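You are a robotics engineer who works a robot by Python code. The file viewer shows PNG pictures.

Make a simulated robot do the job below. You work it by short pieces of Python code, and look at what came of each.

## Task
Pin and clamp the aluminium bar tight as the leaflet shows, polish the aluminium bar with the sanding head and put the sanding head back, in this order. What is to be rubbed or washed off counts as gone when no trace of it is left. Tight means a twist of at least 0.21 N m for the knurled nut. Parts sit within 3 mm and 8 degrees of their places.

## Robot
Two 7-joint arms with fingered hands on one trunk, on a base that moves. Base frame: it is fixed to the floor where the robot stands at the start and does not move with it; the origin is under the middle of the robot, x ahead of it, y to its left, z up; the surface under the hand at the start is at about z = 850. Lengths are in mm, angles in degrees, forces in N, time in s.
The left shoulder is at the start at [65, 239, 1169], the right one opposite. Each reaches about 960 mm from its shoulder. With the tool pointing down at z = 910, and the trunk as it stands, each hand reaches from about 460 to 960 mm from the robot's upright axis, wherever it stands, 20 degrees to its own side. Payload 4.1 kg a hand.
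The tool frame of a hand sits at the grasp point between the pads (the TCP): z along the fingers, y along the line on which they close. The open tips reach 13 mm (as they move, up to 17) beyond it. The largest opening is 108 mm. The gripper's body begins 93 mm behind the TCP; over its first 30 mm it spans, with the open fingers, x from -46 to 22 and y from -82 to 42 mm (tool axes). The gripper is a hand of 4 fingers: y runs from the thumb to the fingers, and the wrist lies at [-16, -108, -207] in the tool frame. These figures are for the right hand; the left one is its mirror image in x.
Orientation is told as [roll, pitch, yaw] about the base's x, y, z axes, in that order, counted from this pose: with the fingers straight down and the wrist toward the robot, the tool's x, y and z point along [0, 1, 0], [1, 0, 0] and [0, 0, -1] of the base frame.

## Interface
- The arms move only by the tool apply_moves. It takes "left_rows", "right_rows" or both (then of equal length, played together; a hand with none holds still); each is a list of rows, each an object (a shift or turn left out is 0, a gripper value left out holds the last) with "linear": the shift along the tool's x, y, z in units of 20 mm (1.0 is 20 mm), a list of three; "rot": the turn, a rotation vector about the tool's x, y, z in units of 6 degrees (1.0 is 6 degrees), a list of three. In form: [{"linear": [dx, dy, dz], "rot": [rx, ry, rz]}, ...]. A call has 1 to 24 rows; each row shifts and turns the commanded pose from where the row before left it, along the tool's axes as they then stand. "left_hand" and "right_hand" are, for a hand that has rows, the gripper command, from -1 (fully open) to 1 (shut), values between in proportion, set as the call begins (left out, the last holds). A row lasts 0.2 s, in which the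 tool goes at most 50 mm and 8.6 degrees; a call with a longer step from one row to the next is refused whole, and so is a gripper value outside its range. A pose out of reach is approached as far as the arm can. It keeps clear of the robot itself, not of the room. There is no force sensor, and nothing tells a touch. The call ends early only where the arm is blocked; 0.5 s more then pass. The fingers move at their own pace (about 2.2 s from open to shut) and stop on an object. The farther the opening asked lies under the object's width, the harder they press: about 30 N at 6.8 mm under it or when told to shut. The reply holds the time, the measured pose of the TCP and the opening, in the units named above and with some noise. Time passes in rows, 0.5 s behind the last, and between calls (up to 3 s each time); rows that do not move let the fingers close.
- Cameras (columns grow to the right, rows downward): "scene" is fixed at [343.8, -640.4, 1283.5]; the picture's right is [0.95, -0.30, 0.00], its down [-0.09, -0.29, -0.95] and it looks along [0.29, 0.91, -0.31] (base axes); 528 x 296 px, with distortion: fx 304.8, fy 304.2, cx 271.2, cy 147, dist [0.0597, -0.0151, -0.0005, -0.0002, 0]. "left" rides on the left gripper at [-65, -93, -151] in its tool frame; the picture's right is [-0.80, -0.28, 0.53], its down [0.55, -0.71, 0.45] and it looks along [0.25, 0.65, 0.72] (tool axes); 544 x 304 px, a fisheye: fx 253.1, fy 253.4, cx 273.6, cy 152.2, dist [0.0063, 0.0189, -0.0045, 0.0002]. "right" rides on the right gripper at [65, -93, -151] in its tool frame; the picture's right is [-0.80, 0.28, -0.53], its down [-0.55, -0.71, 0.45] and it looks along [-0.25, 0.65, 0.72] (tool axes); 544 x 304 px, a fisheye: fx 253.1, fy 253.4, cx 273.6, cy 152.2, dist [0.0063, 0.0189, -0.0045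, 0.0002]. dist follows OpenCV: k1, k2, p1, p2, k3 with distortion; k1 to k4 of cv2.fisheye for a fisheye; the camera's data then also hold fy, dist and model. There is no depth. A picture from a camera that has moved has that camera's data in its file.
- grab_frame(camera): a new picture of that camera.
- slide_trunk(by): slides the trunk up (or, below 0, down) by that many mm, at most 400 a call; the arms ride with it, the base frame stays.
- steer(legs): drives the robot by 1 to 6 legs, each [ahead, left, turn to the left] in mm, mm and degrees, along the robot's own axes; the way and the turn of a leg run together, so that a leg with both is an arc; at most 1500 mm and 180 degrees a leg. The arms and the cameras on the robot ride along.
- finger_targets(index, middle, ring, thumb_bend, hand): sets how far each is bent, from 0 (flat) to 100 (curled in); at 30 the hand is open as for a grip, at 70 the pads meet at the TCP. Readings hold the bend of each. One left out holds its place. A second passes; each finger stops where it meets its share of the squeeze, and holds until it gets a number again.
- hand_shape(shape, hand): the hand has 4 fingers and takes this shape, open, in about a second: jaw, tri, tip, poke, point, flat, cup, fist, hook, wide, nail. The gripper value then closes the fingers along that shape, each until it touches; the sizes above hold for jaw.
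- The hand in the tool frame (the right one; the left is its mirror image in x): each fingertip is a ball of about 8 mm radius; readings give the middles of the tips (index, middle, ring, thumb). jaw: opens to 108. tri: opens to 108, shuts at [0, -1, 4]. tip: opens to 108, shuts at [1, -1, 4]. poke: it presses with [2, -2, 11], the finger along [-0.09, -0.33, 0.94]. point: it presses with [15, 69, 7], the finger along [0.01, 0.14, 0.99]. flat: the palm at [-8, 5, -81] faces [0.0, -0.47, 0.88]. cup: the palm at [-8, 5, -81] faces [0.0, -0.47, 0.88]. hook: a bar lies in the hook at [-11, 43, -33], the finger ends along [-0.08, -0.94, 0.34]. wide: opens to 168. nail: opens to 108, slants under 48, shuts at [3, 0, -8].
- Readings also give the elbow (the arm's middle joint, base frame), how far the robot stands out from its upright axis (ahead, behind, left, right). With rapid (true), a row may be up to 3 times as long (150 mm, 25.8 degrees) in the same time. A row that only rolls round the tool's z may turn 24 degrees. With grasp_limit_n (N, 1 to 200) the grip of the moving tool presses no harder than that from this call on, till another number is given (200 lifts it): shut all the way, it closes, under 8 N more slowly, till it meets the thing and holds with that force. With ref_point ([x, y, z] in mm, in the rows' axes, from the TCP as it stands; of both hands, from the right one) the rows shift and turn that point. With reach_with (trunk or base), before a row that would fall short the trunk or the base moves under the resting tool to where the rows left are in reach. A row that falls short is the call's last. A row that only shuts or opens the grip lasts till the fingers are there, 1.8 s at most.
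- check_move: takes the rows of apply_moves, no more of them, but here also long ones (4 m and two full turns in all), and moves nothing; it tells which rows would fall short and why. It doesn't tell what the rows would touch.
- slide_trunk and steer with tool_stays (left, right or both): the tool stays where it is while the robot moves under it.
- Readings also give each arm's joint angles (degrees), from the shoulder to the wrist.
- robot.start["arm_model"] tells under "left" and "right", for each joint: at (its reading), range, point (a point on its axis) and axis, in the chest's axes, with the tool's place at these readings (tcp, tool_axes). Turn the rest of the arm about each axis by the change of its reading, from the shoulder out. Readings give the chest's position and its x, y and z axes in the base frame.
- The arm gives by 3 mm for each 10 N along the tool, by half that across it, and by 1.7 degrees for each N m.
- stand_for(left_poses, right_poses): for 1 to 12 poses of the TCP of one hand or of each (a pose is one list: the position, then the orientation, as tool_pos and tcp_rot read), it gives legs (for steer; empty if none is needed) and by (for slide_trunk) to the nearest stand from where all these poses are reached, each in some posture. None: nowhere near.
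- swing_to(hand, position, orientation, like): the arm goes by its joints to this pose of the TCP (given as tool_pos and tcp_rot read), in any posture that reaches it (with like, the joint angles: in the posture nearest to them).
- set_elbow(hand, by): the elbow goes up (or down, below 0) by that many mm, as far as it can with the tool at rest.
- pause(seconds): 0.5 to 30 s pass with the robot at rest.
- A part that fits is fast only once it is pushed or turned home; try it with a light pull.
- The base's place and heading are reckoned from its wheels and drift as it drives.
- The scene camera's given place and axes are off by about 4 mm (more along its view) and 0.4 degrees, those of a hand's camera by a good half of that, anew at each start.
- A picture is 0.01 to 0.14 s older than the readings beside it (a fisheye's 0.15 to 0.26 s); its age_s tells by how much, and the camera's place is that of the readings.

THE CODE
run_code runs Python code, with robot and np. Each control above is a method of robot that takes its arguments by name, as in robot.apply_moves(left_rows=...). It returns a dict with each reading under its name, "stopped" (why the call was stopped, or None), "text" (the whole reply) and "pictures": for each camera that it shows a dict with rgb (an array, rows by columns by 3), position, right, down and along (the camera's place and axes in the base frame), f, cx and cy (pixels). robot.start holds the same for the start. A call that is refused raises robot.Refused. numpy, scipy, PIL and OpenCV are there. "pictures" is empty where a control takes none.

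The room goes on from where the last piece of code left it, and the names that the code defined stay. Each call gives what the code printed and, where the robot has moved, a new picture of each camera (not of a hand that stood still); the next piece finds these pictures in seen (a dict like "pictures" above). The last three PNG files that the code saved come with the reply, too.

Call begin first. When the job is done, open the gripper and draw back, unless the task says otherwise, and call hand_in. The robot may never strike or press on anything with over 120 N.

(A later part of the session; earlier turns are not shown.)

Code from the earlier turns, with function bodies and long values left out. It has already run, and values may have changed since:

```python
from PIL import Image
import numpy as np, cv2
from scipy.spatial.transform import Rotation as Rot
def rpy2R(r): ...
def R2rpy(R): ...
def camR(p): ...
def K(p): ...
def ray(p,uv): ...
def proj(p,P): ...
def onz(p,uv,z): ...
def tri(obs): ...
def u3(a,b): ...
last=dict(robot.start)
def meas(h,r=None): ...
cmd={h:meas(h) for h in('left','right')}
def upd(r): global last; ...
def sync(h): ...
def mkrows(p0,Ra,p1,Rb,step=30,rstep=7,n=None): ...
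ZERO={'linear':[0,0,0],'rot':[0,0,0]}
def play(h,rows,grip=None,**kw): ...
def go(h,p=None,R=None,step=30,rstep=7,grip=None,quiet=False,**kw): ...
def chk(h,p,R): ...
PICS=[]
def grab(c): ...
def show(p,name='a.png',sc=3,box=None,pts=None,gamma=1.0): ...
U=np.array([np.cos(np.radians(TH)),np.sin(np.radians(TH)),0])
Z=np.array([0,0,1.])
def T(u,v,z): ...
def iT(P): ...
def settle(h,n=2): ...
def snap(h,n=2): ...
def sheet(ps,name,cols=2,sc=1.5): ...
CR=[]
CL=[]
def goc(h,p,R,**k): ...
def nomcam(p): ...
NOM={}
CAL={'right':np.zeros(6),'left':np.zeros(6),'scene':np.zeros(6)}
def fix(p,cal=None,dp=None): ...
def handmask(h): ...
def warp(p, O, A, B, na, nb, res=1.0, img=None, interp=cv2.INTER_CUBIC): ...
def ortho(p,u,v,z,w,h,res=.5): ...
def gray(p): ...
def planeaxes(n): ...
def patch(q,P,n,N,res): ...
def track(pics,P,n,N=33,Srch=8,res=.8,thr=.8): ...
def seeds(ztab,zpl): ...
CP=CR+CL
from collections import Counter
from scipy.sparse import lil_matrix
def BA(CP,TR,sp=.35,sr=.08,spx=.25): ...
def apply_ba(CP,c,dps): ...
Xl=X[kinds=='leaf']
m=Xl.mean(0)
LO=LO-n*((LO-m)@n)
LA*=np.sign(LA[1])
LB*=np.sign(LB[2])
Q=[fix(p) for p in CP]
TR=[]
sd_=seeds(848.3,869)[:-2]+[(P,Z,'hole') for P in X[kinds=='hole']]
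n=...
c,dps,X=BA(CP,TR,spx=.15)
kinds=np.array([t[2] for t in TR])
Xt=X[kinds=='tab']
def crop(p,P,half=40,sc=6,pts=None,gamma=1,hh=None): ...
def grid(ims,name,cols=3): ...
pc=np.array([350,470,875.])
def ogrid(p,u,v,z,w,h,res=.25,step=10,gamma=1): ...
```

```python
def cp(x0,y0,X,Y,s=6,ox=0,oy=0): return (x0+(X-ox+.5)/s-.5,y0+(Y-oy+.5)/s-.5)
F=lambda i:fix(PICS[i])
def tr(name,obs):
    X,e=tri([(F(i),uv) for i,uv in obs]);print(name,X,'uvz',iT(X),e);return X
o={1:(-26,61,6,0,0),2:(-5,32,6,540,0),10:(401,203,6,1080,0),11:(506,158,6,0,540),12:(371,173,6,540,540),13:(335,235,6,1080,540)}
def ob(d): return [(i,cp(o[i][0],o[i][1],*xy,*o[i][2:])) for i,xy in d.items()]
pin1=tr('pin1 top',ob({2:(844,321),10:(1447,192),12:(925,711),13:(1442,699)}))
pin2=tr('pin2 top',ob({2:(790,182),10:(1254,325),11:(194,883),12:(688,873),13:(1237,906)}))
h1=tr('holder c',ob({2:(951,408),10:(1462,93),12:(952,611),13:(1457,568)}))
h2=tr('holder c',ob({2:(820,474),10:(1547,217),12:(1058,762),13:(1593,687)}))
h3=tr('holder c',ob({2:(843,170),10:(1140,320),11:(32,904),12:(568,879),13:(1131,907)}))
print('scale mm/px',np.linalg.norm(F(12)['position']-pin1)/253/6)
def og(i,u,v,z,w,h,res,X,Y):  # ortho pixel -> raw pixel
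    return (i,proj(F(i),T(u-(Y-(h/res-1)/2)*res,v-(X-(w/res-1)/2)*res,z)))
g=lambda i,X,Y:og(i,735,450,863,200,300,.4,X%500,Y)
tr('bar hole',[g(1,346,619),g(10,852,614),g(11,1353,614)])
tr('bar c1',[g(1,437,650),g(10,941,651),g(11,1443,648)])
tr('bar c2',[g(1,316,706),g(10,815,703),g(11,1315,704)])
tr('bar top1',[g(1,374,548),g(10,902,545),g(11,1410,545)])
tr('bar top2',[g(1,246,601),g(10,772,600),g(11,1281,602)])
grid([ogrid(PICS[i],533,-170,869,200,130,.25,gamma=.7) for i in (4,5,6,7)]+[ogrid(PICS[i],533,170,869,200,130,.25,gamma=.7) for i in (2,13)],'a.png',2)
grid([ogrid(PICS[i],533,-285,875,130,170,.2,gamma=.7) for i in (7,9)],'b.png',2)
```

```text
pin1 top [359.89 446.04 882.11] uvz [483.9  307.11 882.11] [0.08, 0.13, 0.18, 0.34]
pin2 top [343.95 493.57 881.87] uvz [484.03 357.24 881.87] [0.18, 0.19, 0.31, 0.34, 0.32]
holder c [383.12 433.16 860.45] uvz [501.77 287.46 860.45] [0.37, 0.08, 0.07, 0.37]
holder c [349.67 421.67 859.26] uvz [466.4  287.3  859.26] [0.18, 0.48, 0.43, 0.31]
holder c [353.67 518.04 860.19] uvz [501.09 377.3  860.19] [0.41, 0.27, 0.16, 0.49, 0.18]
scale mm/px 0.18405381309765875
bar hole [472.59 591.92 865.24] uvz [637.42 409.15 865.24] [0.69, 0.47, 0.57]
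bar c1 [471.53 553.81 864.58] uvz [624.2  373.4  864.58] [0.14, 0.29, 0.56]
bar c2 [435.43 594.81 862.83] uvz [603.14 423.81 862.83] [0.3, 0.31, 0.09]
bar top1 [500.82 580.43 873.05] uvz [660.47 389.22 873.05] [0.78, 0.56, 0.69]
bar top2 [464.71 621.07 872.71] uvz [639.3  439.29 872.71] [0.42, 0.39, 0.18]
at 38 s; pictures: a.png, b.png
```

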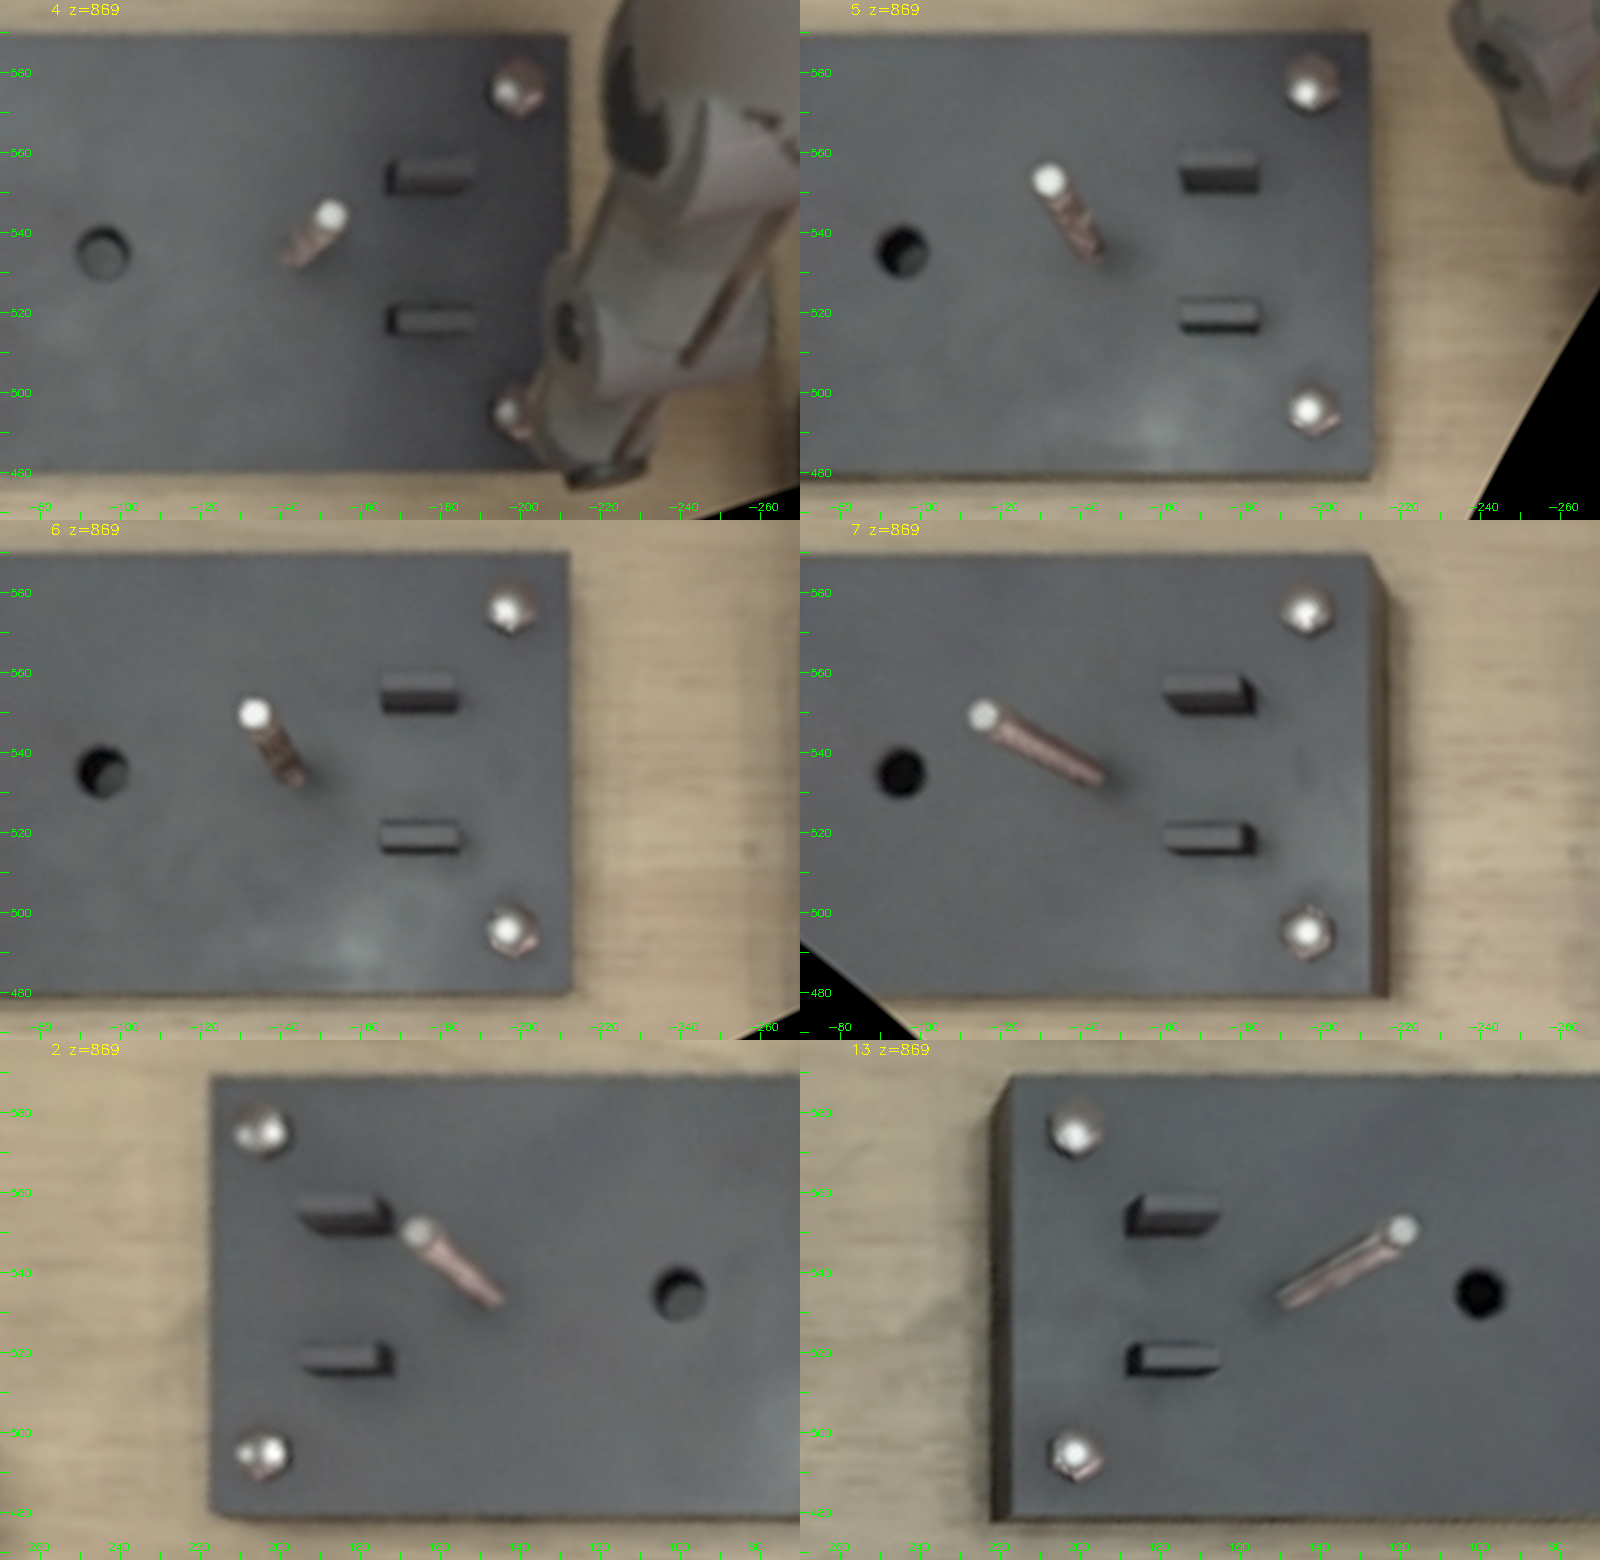

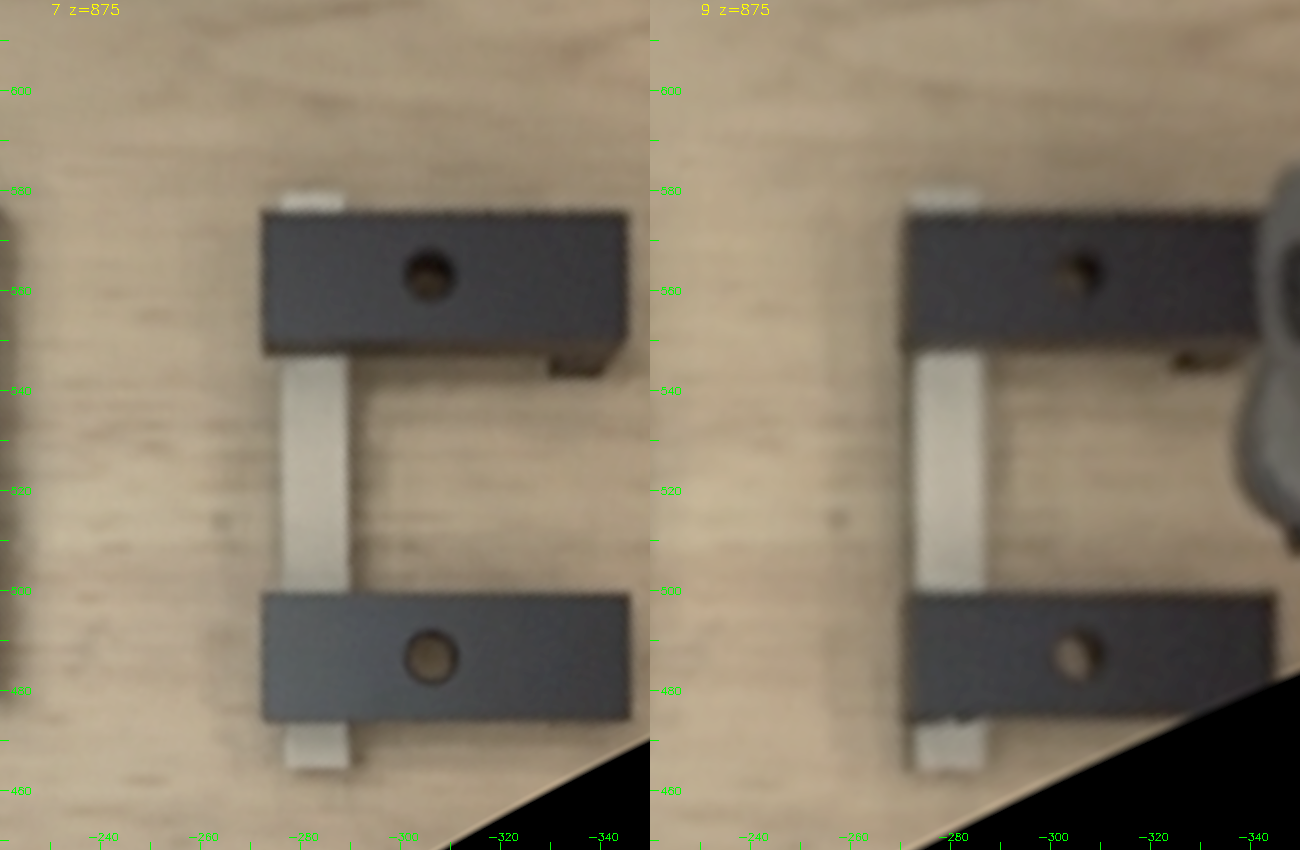

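```python
g=lambda i,X,Y,v:og(i,533,v,869,200,130,.25,X%800,Y%520)
studR=tr('stud R',[g(4,331,215,-170),g(5,1049,180,-170),g(6,254,713,-170),g(7,984,715,-170)])
studL=tr('stud L',[g(2,417,1232,170),g(13,1403,1230,170)])
AM=robot.start['arm_model']
def rodr(a,t):
    Kx=np.array([[0,-a[2],a[1]],[a[2],0,-a[0]],[-a[1],a[0],0]]);return np.eye(3)+np.sin(t)*Kx+(1-np.cos(t))*Kx@Kx
def fk(h,q,full=False):
    m=AM[h];R=np.eye(3);t=np.zeros(3);ax=[];pt=[]
    for i in range(7):
        a=np.array(m['axis'][i]);a=a/np.linalg.norm(a);p=np.array(m['point'][i])
        ax.append(R@a);pt.append(R@p+t)
        Ri=rodr(a,np.radians(q[i]-m['at'][i]));t=t+R@(p-Ri@p);R=R@Ri
    P=R@np.array(m['tcp'])+t;Rt=R@np.array(m['tool_axes']).T
    return (P,Rt,np.array(ax),np.array(pt)) if full else (P,Rt)
def ik(h,P,R,q0,it=60,center=0.02):
    lim=np.array(AM[h]['range']);q=np.array(q0,float);mid=lim.mean(1);half=(lim[:,1]-lim[:,0])/2
    for k in range(it):
        p,Rt,ax,pt=fk(h,q,True)
        e=np.r_[(P-p)/300,Rot.from_matrix(R@Rt.T).as_rotvec()]
        J=np.r_[np.cross(ax,p-pt).T/300,ax.T]
        Ji=J.T@np.linalg.inv(J@J.T+1e-4*np.eye(6))
        s=(q-mid)/half
        dq=Ji@e+(np.eye(7)-Ji@J)@(-center*10*s**7 if k<it-6 else 0*s)
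        dq*=min(1,.3/max(1e-9,abs(dq).max()))
        q=np.clip(q+np.degrees(dq),lim[:,0],lim[:,1])
    p,Rt=fk(h,q)
    return q,np.linalg.norm(P-p)+3*np.degrees(Rot.from_matrix(R@Rt.T).magnitude())
def chest():
    return np.array(last['chest position']),np.array(last['chest axes']).T
for h in('left','right'):
    C,CA=chest();p,R=fk(h,last[h+'_joint angles']);print(h,C+CA@p,last[h+'_tool_pos'],R2rpy(CA@R),last[h+'_tcp_rot'])
print(last['trunk travel left (down, up)'],last['stands out'])
def yawrange(h,Pc,q0,y0):
    q,e=ik(h,Pc,rpy2R([0,0,y0]),q0,100)
    if e>1: return None
    out=[]
    for s in(-1,1):
        qq=q.copy();y=y0
        while abs(y-y0)<250:
            q2,e=ik(h,Pc,rpy2R([0,0,y+s*10]),qq,16)
            if e>2: break
            qq=q2;y+=s*10
        out.append(y)
    return out,q.round()
for zc in(1165,1300,1420):
  for back in(0,120):
    for nm,P in(('R',studR),('L',studL)):
        Pc=P+back*U-np.array([4,2,zc])
        print(zc,back,nm,'right',yawrange('right',Pc,[91,57,-63,105,-103,76,-129],0))
```

```text
stud R [552.47  36.09 914.37] uvz [ 534.88 -142.95  914.37] [0.13, 0.2, 0.27, 0.27]
stud L [458.92 310.98 914.61] uvz [534.4  147.43 914.61] [0.12, 0.12]
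left [ 492.04  271.71 1023.97] [496.9, 272.0, 1021.2] [ 0.15 10.    9.87] [0.0, 10.0, 9.8]
right [ 586.47  -66.85 1101.02] [591.1, -63.9, 1098.2] [ 0.34 -0.64 20.05] [0.4, -0.4, 20.1]
[-675.0, 265.0] [674.0, 289.0, 564.0, 507.0]
1165 0 R right ([-250, 60], array([ 104.,   31.,  -98.,  105., -118.,   70.,  -75.]))
1165 0 L right ([-40, 70], array([ 116.,   -9.,  -94.,   68., -102.,   74.,  -74.]))
1165 120 R right ([-100, 50], array([ 100.,   25.,  -96.,   79., -112.,   63.,  -95.]))
1165 120 L right ([-10, 60], array([ 108.,  -17.,  -91.,   35., -104.,   70., -100.]))
1300 0 R right ([-250, 160], array([  93.,   22., -106.,   98., -131.,   66.,  -67.]))
1300 0 L right ([-10, 70], array([  97.,  -17.,  -97.,   60., -119.,   73.,  -72.]))
1300 120 R right ([-80, 50], array([  91.,   17., -103.,   71., -122.,   55.,  -88.]))
1300 120 L right None
1420 0 R right ([-140, 140], array([  83.,   14., -113.,   86., -140.,   60.,  -62.]))
1420 0 L right None
1420 120 R right ([-60, 40], array([  80.,    8., -108.,   57., -127.,   47.,  -87.]))
1420 120 L right None
at 38 s; pictures: none, as the robot has not moved
```

```python
holeR=T(535.0,-95.4,869);holeL=T(534.7,100.1,869)
def margin(h,q):
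    lim=np.array(AM[h]['range']);return min((q-lim[:,0]).min(),(lim[:,1]-q).min())
for zc in(1165,1300,1400):
    print('zc',zc)
    for nm,P,y in(('pin1',pin1,18.7),('pin1',pin1,-20),('holeL',holeL+15*Z,18.7),('holeL',holeL+15*Z,-20),('holeR',holeR+15*Z,18.7),('holeR',holeR+15*Z,-20),('bar',T(728,448,860),-48.5),('barplace',T(535,2,880),18.7),('nutL',T(601,620,860),0),('studL',studL,0)):
        q,e=ik('left',P-np.array([4,2,zc]),rpy2R([0,0,y]),last['left_joint angles'],100)
        el=fk('left',q,True)[3][3]+[4,2,zc]
        print(' ',nm,y,q.round(),round(e,1),'margin',round(margin('left',q)),'elbow',el.round())
    print(yawrange('left',studL-np.array([4,2,zc]),last['left_joint angles'],0))
```

```text
zc 1165
  pin1 18.7 [-43.  82.  10. 144.  24. -64.  78.] 68.6 margin 0 elbow [ -33.  610. 1143.]
  pin1 -20 [-34.  62.  25. 144.  64. -64.  10.] 4.3 margin 0 elbow [ -66.  574. 1031.]
  holeL 18.7 [-66. 147.  33. 142.  25. -60. 141.] 18.9 margin 0 elbow [ 296.  481. 1340.]
  holeL -20 [-61. 142.  20. 132.  -6. -27. 125.] 0.0 margin 5 elbow [ 265.  504. 1349.]
  holeR 18.7 [-66. 147.  56. 135.  46. -70. 146.] 274.6 margin 0 elbow [ 299.  473. 1349.]
  holeR -20 [-66. 147.  47. 129.  22. -42. 120.] 200.7 margin 0 elbow [ 299.  476. 1346.]
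  bar -48.5 [-66. 131.  47.  60. 164. -55. -95.] 291.0 margin 0 elbow [ 221.  544. 1330.]
  barplace 18.7 [-66. 147.  46. 139.  37. -66. 144.] 153.4 margin 0 elbow [ 299.  476. 1345.]
  nutL 0 [-24.  65.  35.  90.  82. -66. -23.] 0.0 margin 42 elbow [ -12.  591. 1035.]
  studL 0 [-51. 136.  13. 142.  11. -40. 123.] 0.0 margin 2 elbow [ 221.  524. 1366.]
([-120, 0], array([-51., 136.,  13., 142.,  11., -40., 123.]))
zc 1300
  pin1 18.7 [-66. 146.  -3. 128. -30. -56. 172.] 174.6 margin 0 elbow [ 279.  502. 1468.]
  pin1 -20 [-66. 136.   3. 112. -74. -33. 172.] 157.0 margin 0 elbow [ 234.  539. 1459.]
  holeL 18.7 [-66. 147.  22. 132.   3. -61. 166.] 255.6 margin 0 elbow [ 294.  486. 1473.]
  holeL -20 [-66. 147.  18. 119. -35. -37. 158.] 215.7 margin 0 elbow [ 293.  487. 1472.]
  holeR 18.7 [-66. 147.  41. 132.  25. -70. 168.] 437.7 margin 0 elbow [ 298.  478. 1478.]
  holeR -20 [-66. 147.  35. 123.  -7. -47. 147.] 383.1 margin 0 elbow [ 297.  481. 1476.]
  bar -48.5 [-66. 147.  -1.  71.  65.  62.  29.] 432.2 margin 0 elbow [ 286.  495. 1469.]
  barplace 18.7 [-66. 147.  32. 133.  14. -66. 167.] 346.4 margin 0 elbow [ 296.  482. 1475.]
  nutL 0 [  1.  94. -66.  74.  32.  23.  62.] 0.0 margin 53 elbow [  85.  623. 1301.]
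  studL 0 [-66. 147.  14. 127. -17. -46. 157.] 138.9 margin 0 elbow [ 292.  489. 1471.]
None
zc 1400
  pin1 18.7 [-66. 147.   3. 126. -30. -69. 172.] 408.1 margin 0 elbow [ 288.  494. 1569.]
  pin1 -20 [-66. 147.   2. 110. -66. -53. 172.] 380.7 margin 0 elbow [ 287.  494. 1569.]
  holeL 18.7 [-66. 147.  21. 128.  -5. -69. 172.] 435.8 margin 0 elbow [ 294.  486. 1572.]
  holeL -20 [-66. 147.  16. 115. -42. -50. 167.] 408.6 margin 0 elbow [ 292.  488. 1571.]
  holeR 18.7 [-66. 147.  37. 131.  16. -78. 172.] 572.2 margin 0 elbow [ 297.  480. 1577.]
  holeR -20 [-66. 147.  29. 121. -19. -58. 160.] 540.8 margin 0 elbow [ 296.  483. 1574.]
  bar -48.5 [-66. 147.   2.  74.  74.  63.  18.] 577.9 margin 0 elbow [ 287.  494. 1569.]
  barplace 18.7 [-66. 147.  29. 131.   5. -74. 172.] 503.6 margin 0 elbow [ 296.  483. 1574.]
  nutL 0 [  2.  77. -63.  54.  20.  26.  67.] 0.0 margin 52 elbow [  92.  607. 1292.]
  studL 0 [-66. 147.  13. 121. -27. -55. 171.] 343.3 margin 0 elbow [ 291.  489. 1571.]
None
at 38 s; pictures: none, as the robot has not moved
```

```python
rng=np.random.default_rng(0)
def multi(h,Pc,R,n=25):
    lim=np.array(AM[h]['range']);S=[]
    for i in range(n):
        q,e=ik(h,Pc,R,rng.uniform(lim[:,0]*.8,lim[:,1]*.8),70)
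        if e<1 and not any(abs(q-s).max()<35 for s in S): S.append(q)
    return sorted(S,key=lambda q:-margin(h,q))
for zc in(1165,1330):
    print('zc',zc)
    for nm,P,y in(('pin1',pin1,0),('holeL',holeL+15*Z,0),('holeR',holeR+15*Z,0),('bar',T(728,448,860),-48.5),('barplace',T(535,2,880),18.7)):
        print(nm,y)
        for q in multi('left',P-np.array([4,2,zc]),rpy2R([0,0,y]),20)[:4]:
            print('    ',q.round(),round(margin('left',q)),(fk('left',q,True)[3][3]+[4,2,zc]).round())
```

```text
zc 1165
pin1 0
     [ -48.   82.   33.  129. -115.   47. -150.] 15 [ -37.  610. 1164.]
     [  96.   17.  125.  133.  -55.  -99. -133.] 11 [ 475.  250. 1216.]
     [  28.  120.  -61.  135. -135.   24. -111.] 9 [  65.  582. 1338.]
     [163.  93. 133. 132. -39. -25. 143.] 7 [ 116.  569. 1375.]
holeL 0
     [ 117.  -20.  140.  134.  -44.  -73. -103.] 3 [ 385.  -10. 1250.]
     [-63. 146.  24. 139.  10. -45. 132.] 1 [ 284.  489. 1347.]
holeR 0
     [  95.   47.  -99.  119. -128.   69.  -76.] 25 [ 437.  381. 1265.]
     [ 70.  49. -86. 135.  33. -89. 105.] 9 [ 412.  437. 1121.]
     [  22.   -9.  -24.  123.  -18. -112.   20.] 3 [231. 155. 825.]
bar -48.5
     [ 52.  88. -93.  55. -13.  60.  77.] 53 [ 208.  601. 1185.]
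     [ 25.  78. -33.  46. -53.  73.  91.] 42 [ 191.  599. 1100.]
     [ 19.  73.  -6.  70. 103. -78. -62.] 37 [ 178.  597. 1073.]
     [ 73.  37. 122.  70. 118. 108.  38.] 7 [ 423.  416. 1115.]
barplace 18.7
     [  86.   58.  -91.  127. -130.   84.  -67.] 17 [ 402.  455. 1230.]
     [  17.  -15.  -13.  128.  -33. -111.   16.] 4 [199. 129. 820.]
     [ 64.  58. -86. 143.  33. -98. 119.] 1 [ 370.  492. 1122.]
zc 1330
pin1 0
     [ 16.  96. -84. 123. -30. -33. 122.] 21 [ 107.  621. 1346.]
     [ -24.   82.  -12.  120. -145.   34. -131.] 19 [  20.  616. 1275.]
     [-31.  71. -20. 128.   8. -40.  61.] 16 [ -34.  592. 1217.]
     [-21.  15.  18. 133.  28. -79.  -8.] 11 [-47. 340. 978.]
holeL 0
     [ -6.   9. -12. 127.  -0. -83.  13.] 17 [ 59. 293. 951.]
     [ -0.  41. -35. 128.   5. -75.  50.] 16 [  96.  478. 1031.]
     [ 41.  70. -93. 128.   0. -62. 102.] 16 [ 252.  567. 1233.]
     [  19.   62.  -42.  123. -154.   66. -120.] 10 [ 192.  561. 1158.]
holeR 0
     [ 19.  21. -51. 113.  -3. -87.  59.] 28 [222. 346. 993.]
     [ 53.  41. -93. 117.  13. -79. 104.] 27 [ 378.  423. 1171.]
     [  70.   40.  -93.  108. -149.   71.  -79.] 15 [ 434.  385. 1262.]
bar -48.5
     [ 24.  62. -19.  49. 104. -69. -80.] 46 [ 223.  560. 1179.]
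     [ 35.  66. -79.  29. -15.  63.  67.] 27 [ 244.  561. 1205.]
     [ 29.  41.  33.  46.  52. -93. -87.] 22 [ 272.  486. 1111.]
     [  51.   38.   92.   29.  -16.  -93. -111.] 22 [ 355.  461. 1180.]
barplace 18.7
     [  1.   3. -27. 116. -23. -88.  42.] 26 [106. 245. 949.]
     [ 17.  33. -54. 120.  -4. -95.  80.] 20 [ 204.  422. 1019.]
     [  76.   45. -106.  115. -148.   76.  -55.] 16 [ 431.  408. 1302.]
at 38 s; pictures: none, as the robot has not moved
```

```python
r=upd(robot.slide_trunk(by=165)); sync('left');sync('right')
print(last['chest position'],last['left_tool_pos'],last['right_tool_pos'],last['right_elbow'])
def ikb(h,P,R,q0,it=100):
    if np.ndim(R)==1: R=rpy2R(R)
    C,CA=chest();q,e=ik(h,CA.T@(np.array(P)-C),CA.T@R,q0,it)
    return q,e
def elb(h,q):
    C,CA=chest();return C+CA@fk(h,q,True)[3][3]
for P,y in(([470,450,1200],0),([480,480,1200],-20),([450,450,1150],-10)):
    q,e=ikb('left',P,[0,0,y],[30,80,-88,125,-10,-50,110]);print(q.round(),e,elb('left',q))
```

```text
[6.0, -0.3, 1332.9] [497.9, 273.5, 1185.1] [591.4, -64.5, 1263.0] [403.9, -438.8, 1438.7]
[ 48. 121. -59. 141.  68. -39.  57.] 1.9693531087881197e-13 [  52.57  579.87 1504.61]
[ 50. 120. -59. 130. 101. -34.   9.] 3.6873476300291194e-13 [  56.62  582.46 1499.99]
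[ 30. 123. -57. 140.  58. -22.  54.] 2.057579962151894e-13 [  58.05  571.15 1521.88]
at 40 s; pictures: scene, right, left
```

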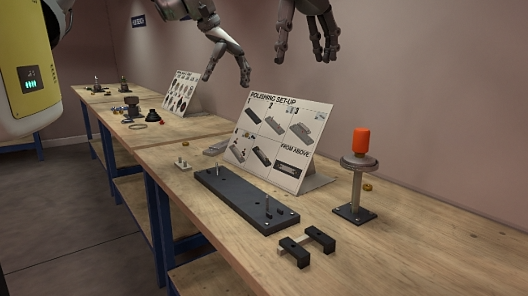

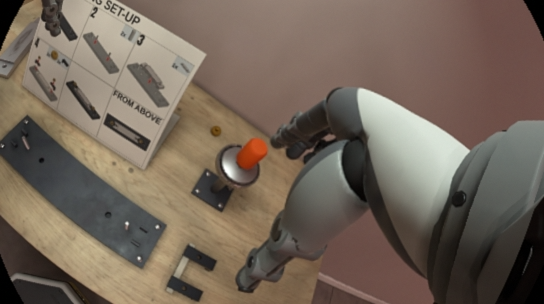

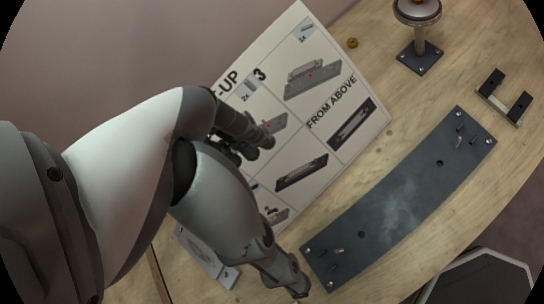

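```python
def avg(c,n=4):
    ps=[grab(c)]
    ims=[ps[0]['rgb']]+[robot.grab_frame(camera=c)['pictures'][c]['rgb'] for i in range(n-1)]
    ps[0]['rgb']=np.mean(ims,0).round().astype(np.uint8);return ps[0]
SREF=avg('scene',6)
CR.append(snap('right'));CL.append(snap('left'))
def swing(h,P,rp,like=None):
    a=dict(hand=h,position=[float(x) for x in P],orientation=[float(x) for x in rp])
    if like is not None: a['like']=[float(x) for x in like]
    r=upd(robot.swing_to(**a));cmd[h]=(np.array(P,float),rpy2R(rp))
    print(h,last[h+'_tool_pos'],last[h+'_tcp_rot'],last[h+'_joint angles'],last[h+'_elbow'],last['chest position'])
    if r['stopped']: print(r['text']);sync(h)
    return r
goc('left',[440,470,1170],[0,0,-10])
q,e=ikb('left',[420,480,1080],[0,0,-10],[30,90,-88,120,-20,-40,110]);print(q.round(),e,elb('left',q))
print(last['left_joint angles'])
```

```text
left t 44.3 at [ 437.6  470.4 1170.5] rpy [ 0.  -0.3 -9.9] err [-2.4  0.4  0.5] [-0.05 -0.3   0.1 ] w 107.7
[ 15. 121. -62. 130.   3.  -8.  97.] 4.618603096992118e-13 [  73.02  581.18 1512.54]
[-36.1, 86.3, 38.3, 137.8, 75.0, -59.3, 30.4]
at 44 s; pictures: scene, left
```

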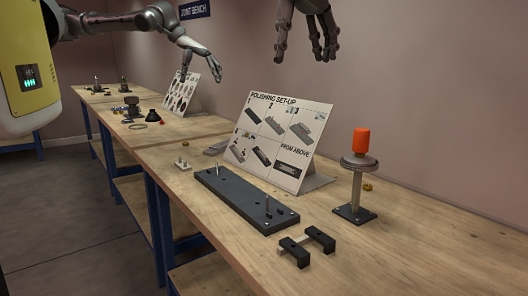

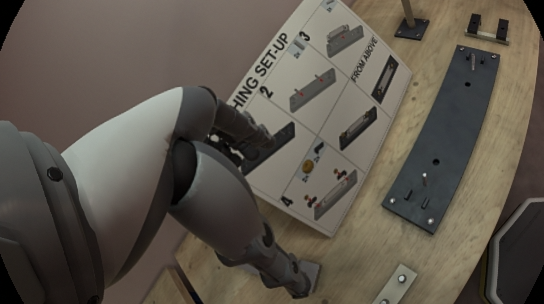

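```python
q0=np.array(last['left_joint angles'])
C,CA=chest()
for t in np.linspace(0,1,7): print((C+CA@fk('left',q0+(q-q0)*t)[0]).round())
swing('left',[420,480,1080],[0,0,-10],q)
```

```text
[ 435.  469. 1173.]
[ 476.  449. 1154.]
[ 501.  434. 1137.]
[ 509.  428. 1121.]
[ 499.  434. 1106.]
[ 470.  453. 1092.]
[ 420.  480. 1080.]
left [420.9, 480.1, 1080.9] [-0.3, -0.1, -10.1] [17.7, 122.0, -65.1, 130.8, 2.1, -7.4, 97.5] [66.9, 579.1, 1515.9] [4.6, 1.0, 1333.2]
at 48 s; pictures: scene, left
```

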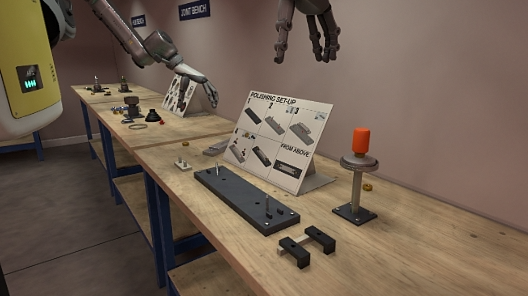

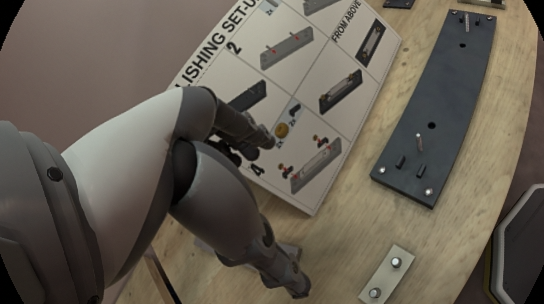

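```python
def grip(h,g,n=1,**kw):
    r=upd(robot.apply_moves(**{h+'_rows':[ZERO]*n,h+'_hand':float(g)},**kw))
    print(h,'g',round(g,3),'w',last[h+'_gripper_width'],'bend',last[h+'_bend'],'tips',last[h+'_fingertips'],'pos',last[h+'_tool_pos'])
    return r
def shape(h,s):
    r=upd(robot.hand_shape(shape=s,hand=h));print(h,s,'w',last[h+'_gripper_width'],last[h+'_fingertips']);return r
ims=[]
for s in('tri','tip','jaw'):
    shape('left',s)
    for g in(0,.5,.75):
        grip('left',g)
    p=grab('left');ims.append(cv2.resize(p['rgb'][100:300,170:370],None,fx=2.7,fy=2.7,interpolation=cv2.INTER_CUBIC))
    grip('left',1)
grid(ims,'a.png')
```

```text
left tri w 105.7 [[-10.2, 61.0, 4.0], [10.1, 62.0, 4.3], [28.8, -6.9, -56.2], [7.3, -61.2, 2.6]]
left g 0 w 51.6 bend [50.0, 50.0, 95.0, 52.0] tips [[-8.8, 33.8, 5.2], [9.1, 34.9, 4.1], [26.9, -7.6, -59.5], [2.3, -35.0, 3.2]] pos [420.9, 480.1, 1080.9]
left g 0.5 w 27.7 bend [61.0, 61.0, 95.0, 59.0] tips [[-9.1, 20.3, 3.9], [9.4, 20.3, 3.9], [26.5, -6.6, -58.5], [0.3, -20.8, 3.0]] pos [420.9, 480.1, 1080.9]
left g 0.75 w 12.8 bend [69.0, 70.0, 96.0, 64.0] tips [[-9.1, 11.7, 2.7], [9.4, 10.3, 2.4], [27.4, -7.2, -62.4], [-2.1, -6.5, 0.9]] pos [420.9, 480.1, 1080.9]
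left g 1 w 0.0 bend [67.0, 75.0, 97.0, 70.0] tips [[-9.5, 9.1, 6.2], [11.7, -8.0, -2.9], [27.3, -6.9, -62.9], [-3.3, 2.6, 0.5]] pos [420.9, 480.1, 1080.9]
left tip w 104.0 [[-1.0, 57.7, 5.9], [10.3, -5.2, -50.0], [27.0, -7.1, -60.7], [6.5, -57.6, 3.0]]
left g 0 w 52.0 bend [50.0, 93.0, 95.0, 51.0] tips [[-0.1, 34.1, 4.3], [9.7, -3.5, -51.1], [27.9, -7.2, -59.0], [2.5, -34.7, 2.7]] pos [420.9, 480.1, 1080.9]
left g 0.5 w 22.6 bend [61.0, 93.0, 95.0, 62.0] tips [[-1.7, 19.4, 4.3], [9.0, -4.1, -49.9], [26.9, -7.7, -59.7], [0.7, -19.1, 2.6]] pos [420.9, 480.1, 1080.9]
left g 0.75 w 13.7 bend [67.0, 93.0, 95.0, 65.0] tips [[-0.7, 11.4, 4.0], [9.0, -4.1, -49.9], [26.9, -7.7, -59.7], [-0.6, -13.2, 3.3]] pos [420.9, 480.1, 1080.9]
left g 1 w 0.0 bend [70.0, 95.0, 97.0, 70.0] tips [[-3.1, 4.7, 4.2], [9.2, -4.3, -54.6], [27.9, -8.1, -61.9], [-2.4, -5.2, 2.4]] pos [420.9, 480.1, 1080.9]
left jaw w 101.2 [[-7.1, 58.1, 3.3], [10.0, 53.2, 5.4], [27.8, 53.4, 2.2], [7.4, -56.8, 3.4]]
left g 0 w 54.1 bend [50.0, 50.0, 50.0, 50.0] tips [[-7.9, 34.0, 3.7], [10.2, 35.1, 4.1], [26.5, 35.5, 0.4], [2.9, -35.2, 2.9]] pos [420.9, 480.2, 1080.9]
left g 0.5 w 28.9 bend [60.0, 60.0, 60.0, 59.0] tips [[-8.2, 21.2, 3.6], [10.4, 21.1, 4.6], [27.1, 21.7, 0.0], [0.6, -21.8, 3.0]] pos [420.9, 480.2, 1080.9]
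left g 0.75 w 12.4 bend [66.0, 66.0, 65.0, 65.0] tips [[-9.5, 13.1, 3.7], [9.8, 13.6, 4.1], [27.0, 15.0, 0.5], [0.2, -11.4, 1.8]] pos [420.9, 480.2, 1080.9]
left g 1 w 0.2 bend [70.0, 71.0, 71.0, 71.0] tips [[-7.7, 4.8, 4.2], [10.3, 3.4, 3.5], [27.7, 5.6, -0.1], [-1.6, -4.3, 2.3]] pos [421.0, 480.1, 1080.9]
at 67 s; pictures: scene, left, a.png
```

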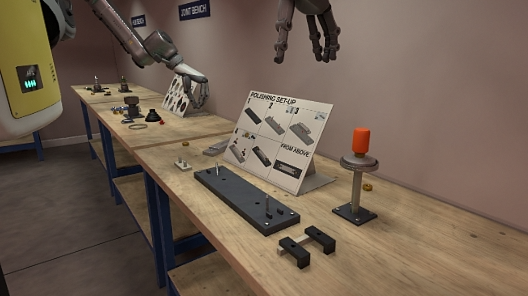

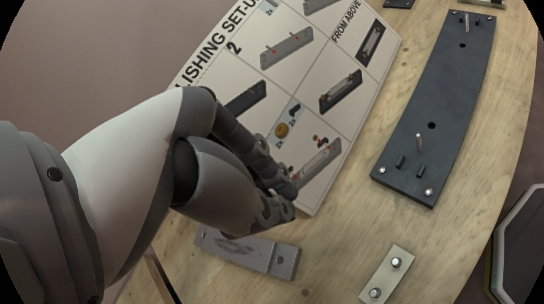

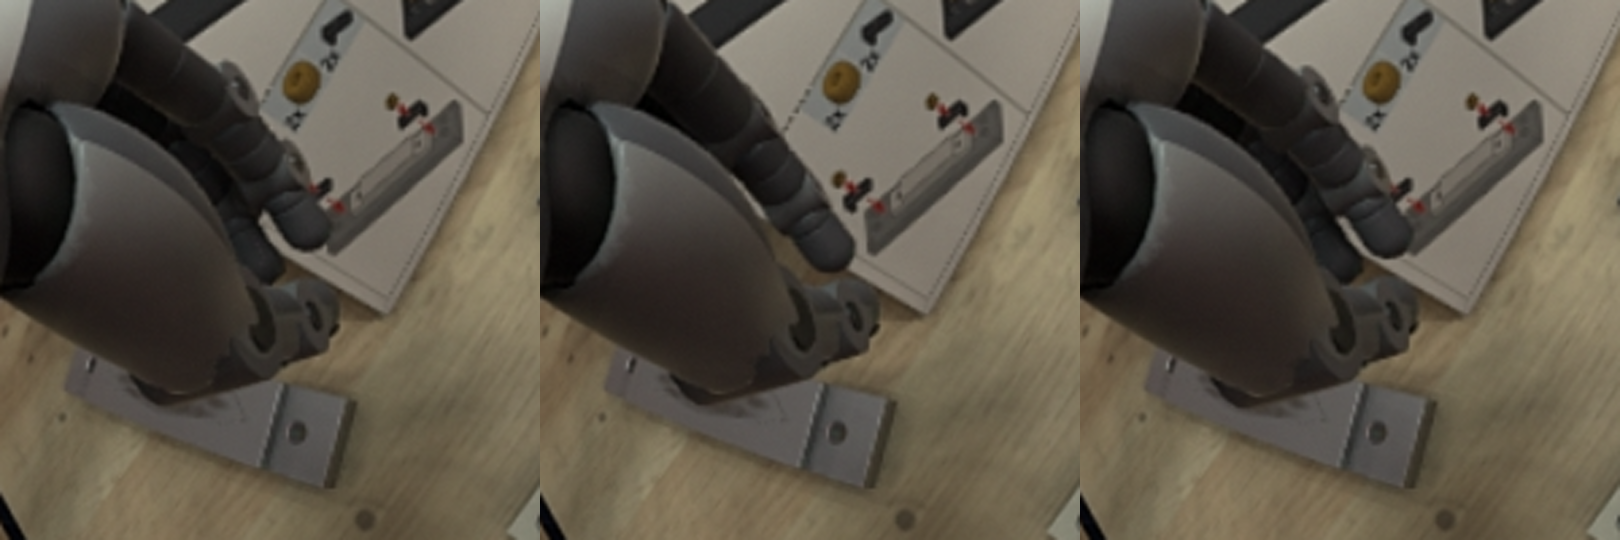

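```python
def viewpose(h,X,rp,dist,px=None):
    if px is None: px=(170,110) if h=='right' else (376,110)
    R=rpy2R(rp);t,Rc=NOM[h]
    p={'position':np.zeros(3),'right':Rc[:,0],'down':Rc[:,1],'along':Rc[:,2],'model':'fisheye','f':253.1,'fy':253.4,'cx':273.6,'cy':152.2,'dist':np.array([0.0063,0.0189,-0.0045,0.0002])}
    d=R@ray(p,px);cam=np.array(X)-d*dist
    return cam-R@t,cam
shape('left','tri');grip('left',.55)
goc('left',holeL+Z*100,[0,0,0])
print(last['left_joint angles'],last['left_elbow'])
for rp in([0,0,50],[15,0,30],[20,-10,40],[0,-20,60],[30,0,18]):
    P,cam=viewpose('right',holeL+Z*100,rp,230);print(rp,iT(P),iT(cam),chk('right',P,rp)[:100])
```

```text
left tri w 108.3 [[-9.7, 56.2, 4.7], [9.0, 60.2, 5.7], [27.8, -9.7, -55.4], [7.0, -59.5, 3.2]]
left g 0.55 w 24.4 bend [63.0, 63.0, 96.0, 61.0] tips [[-9.2, 18.5, 4.3], [8.9, 17.9, 5.2], [26.7, -8.0, -60.6], [-0.1, -17.2, 2.0]] pos [420.9, 480.2, 1080.9]
left t 73.6 at [475.2 266.1 968.6] rpy [-0.1  0.3 -0.2] err [ 0.82 -0.15 -0.4 ] [-0.1  0.3 -0.2] w 23.7
[22.4, 67.8, -58.0, 140.0, 14.3, -75.3, 79.5] [193.8, 573.1, 1192.4]
[0, 0, 50] [553.43 -12.58 998.74] [ 440.2    -5.35 1150.24] every row is in reach
right fingertips at the last pose, as now bent (base frame): [[561.0, 217.0, 9
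[15, 0, 30] [514.57 -16.2  970.29] [ 418.75  -11.3  1133.45] every row is in reach
right fingertips at the last pose, as now bent (base frame): [[541.0, 188.0, 9
[20, -10, 40] [536.9  -16.88 953.43] [ 421.58  -51.9  1099.38] every row is in reach
right fingertips at the last pose, as now bent (base frame): [[554.0, 202.0, 9
[0, -20, 60] [567.   -12.63 982.4 ] [ 419.52  -55.68 1092.96] every row is in reach
right fingertips at the last pose, as now bent (base frame): [[563.0, 224.0, 9
[30, 0, 18] [490.87  -6.05 941.75] [ 397.64  -24.37 1105.46] every row is in reach
right fingertips at the last pose, as now bent (base frame): [[523.0, 179.0, 9
at 74 s; pictures: scene, left
```

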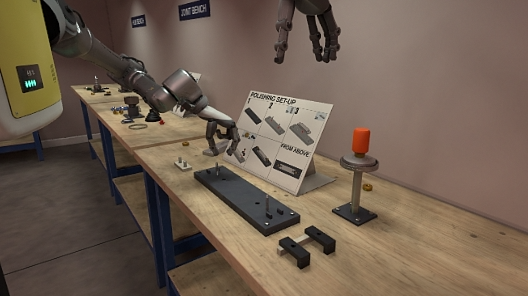

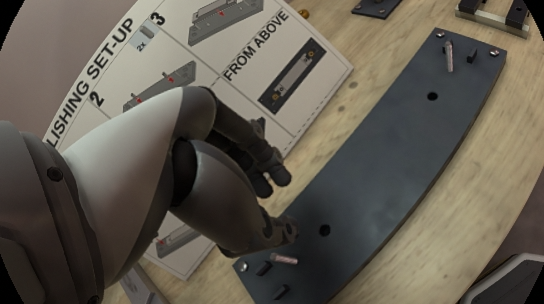

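```python
rp=[15,-15,55]
P,cam=viewpose('right',holeL+Z*100,rp,280);print(iT(P),iT(cam))
goc('right',P+Z*60,rp);goc('right',P,rp)
p=snap('right');CR.append(p);print(last['right_joint angles'],last['right_elbow'],last['left_tool_pos'])
def tips(h):
    P,R=meas(h);return P+np.array(last[h+'_fingertips'])@R.T
grid([crop(p,holeL+Z*110,60,7,tips('left'),gamma=.7)],'a.png',1)
```

```text
[547.24 -50.64 986.15] [ 426.86 -109.82 1119.68]
right t 76.1 at [ 536.3  127.5 1046.4] rpy [ 14.7 -15.   54.7] err [1.71 0.01 0.25] [-0.17 -0.24 -0.38] w 107.9
right t 77.0 at [535.6 127.  986.8] rpy [ 14.9 -14.9  54.7] err [ 1.01 -0.49  0.65] [-0.14 -0.02 -0.33] w 107.9
[63.1, 33.6, -74.4, 93.3, -113.9, 28.0, -157.8] [428.5, -359.5, 1215.6] [475.9, 266.2, 968.5]
at 78 s; pictures: scene, right, a.png
```

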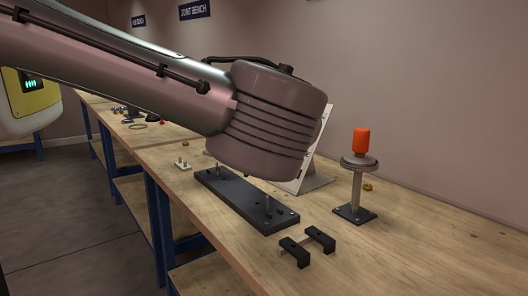

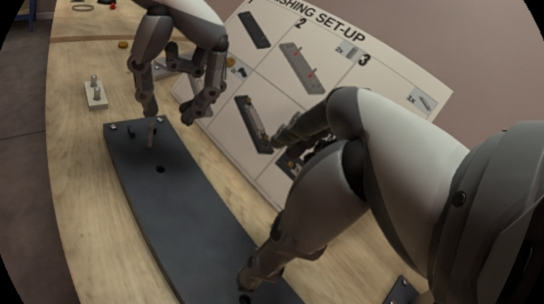

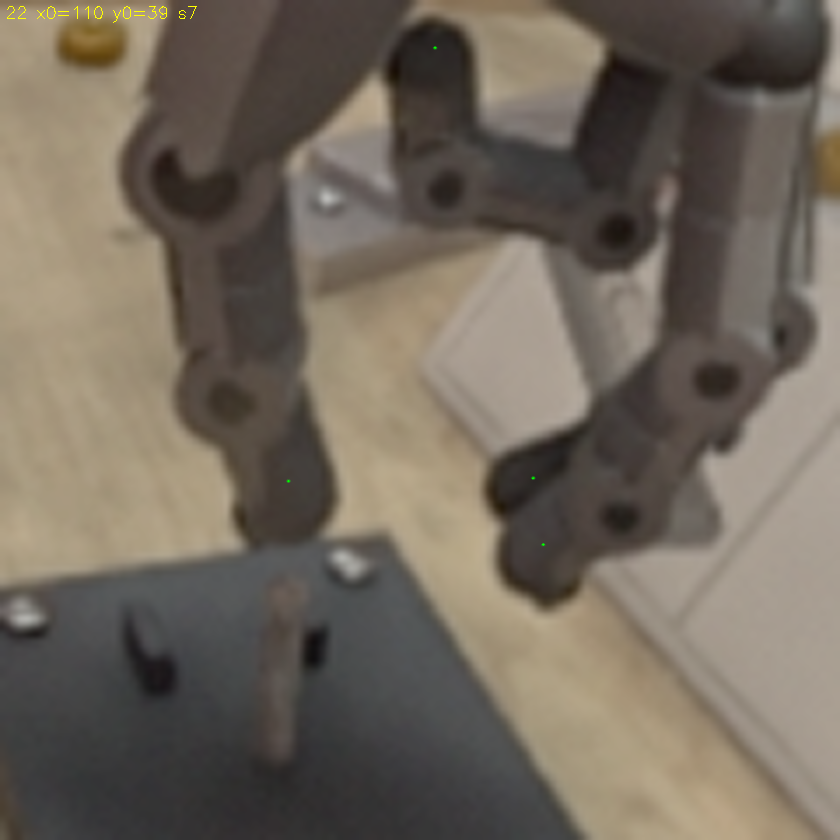

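```python
def fine(h,P,R=None,tol=.45,n=3,step=8,quiet=False):
    P=np.array(P,float)
    if R is None: R=cmd[h][1]
    elif np.ndim(R)==1: R=rpy2R(R)
    go(h,P,R,step=step,quiet=True)
    for i in range(n):
        pm,Rm=settle(h,2);e=P-pm;er=np.degrees(Rot.from_matrix(R@Rm.T).magnitude())
        if np.linalg.norm(e)<tol and er<.25: break
        if np.linalg.norm(e)>6 or er>2: print('large error, no correction',e,er);break
        cmd[h]=(pm,Rm);go(h,P,R,quiet=True)
    pm,Rm=meas(h)
    if not quiet: print(h,'fine',iT(pm),'err',pm-P,R2rpy(Rm),last[h+'_joint angles'])
for y in(0,-15,-30):
    print(y,chk('left',pin1+Z*60,[0,0,y])[:160]);print(chk('left',pin1,[0,0,y])[:160])
for rp in([15,-15,55],[20,-10,45],[25,-10,35]):
    P,cam=viewpose('right',pin1,rp,290);print(iT(P),iT(cam),chk('right',P,rp)[:150])
```

```text
0 every row is in reach
left fingertips at the last pose, as now bent (base frame): [[380.0, 437.0, 938.0], [380.0, 455.0, 938.0], [352.0, 473.0, 1002.0], [339.0,
every row is in reach
left fingertips at the last pose, as now bent (base frame): [[380.0, 437.0, 878.0], [380.0, 455.0, 878.0], [352.0, 473.0, 942.0], [339.0, 
-15 every row is in reach
left fingertips at the last pose, as now bent (base frame): [[377.0, 432.0, 938.0], [382.0, 450.0, 938.0], [359.0, 474.0, 1002.0], [340.0,
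every row is in reach
left fingertips at the last pose, as now bent (base frame): [[377.0, 432.0, 878.0], [382.0, 450.0, 878.0], [359.0, 474.0, 942.0], [340.0, 
-30 every row is in reach
left fingertips at the last pose, as now bent (base frame): [[373.0, 428.0, 938.0], [382.0, 444.0, 938.0], [367.0, 474.0, 1002.0], [342.0,
every row is in reach
left fingertips at the last pose, as now bent (base frame): [[373.0, 428.0, 878.0], [382.0, 444.0, 878.0], [367.0, 474.0, 942.0], [342.0, 
[492.59 148.88 904.64] [ 372.2    89.7  1038.17] every row is in reach
right fingertips at the last pose, as now bent (base frame): [[446.0, 353.0, 918.0], [462.0, 344.0, 913.0], [477.0, 334.0, 913.0
[470.35 148.69 900.56] [ 358.51  103.75 1046.5 ] every row is in reach
right fingertips at the last pose, as now bent (base frame): [[435.0, 340.0, 910.0], [449.0, 329.0, 903.0], [462.0, 317.0, 901.0
[445.69 151.82 888.76] [ 331.75  113.17 1034.88] every row is in reach
right fingertips at the last pose, as now bent (base frame): [[418.0, 329.0, 899.0], [430.0, 316.0, 891.0], [441.0, 301.0, 887.0
at 78 s; pictures: scene
```

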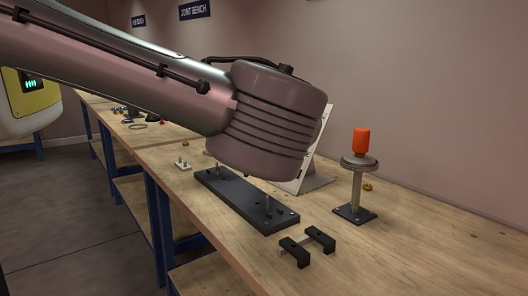

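```python
RY=rpy2R([0,0,0])
Gp=pin1-1.75*RY[:,1];Gp[2]=880.5
go('left',Gp+Z*88,RY);fine('left',Gp+Z*30,RY)
goc('right',T(505,130,968),[12,-12,55])
p=snap('right');print(last['right_joint angles'],last['right_elbow'])
pl=snap('left')
grid([crop(p,pin1+Z*10,45,8,np.r_[tips('left'),[pin1,pin2]],gamma=.7),crop(pl,pin1+Z*10,45,8,np.r_[tips('left'),[pin1,pin2]],gamma=.7)],'a.png',2)
```

```text
left t 80.0 at [359.3 446.3 967.8] rpy [-0.1  0.2 -0.2] err [ 1.16  0.26 -0.7 ] [-0.1  0.2 -0.2] w 23.7
left fine [481.62 308.15 909.5 ] err [-0.74  0.26 -1.  ] [-0.1  0.   0.3] [-16.7, 94.8, -46.0, 127.8, -17.5, -32.6, 104.4]
right t 88.7 at [438.7 284.3 967. ] rpy [ 12.1 -12.1  55. ] err [ 2.04 -0.75 -1.  ] [0.14 0.02 0.02] w 107.9
[61.6, 9.0, -70.6, 91.0, -141.5, 47.8, -135.7] [422.6, -205.8, 1156.6]
at 91 s; pictures: scene, right, left, a.png
```

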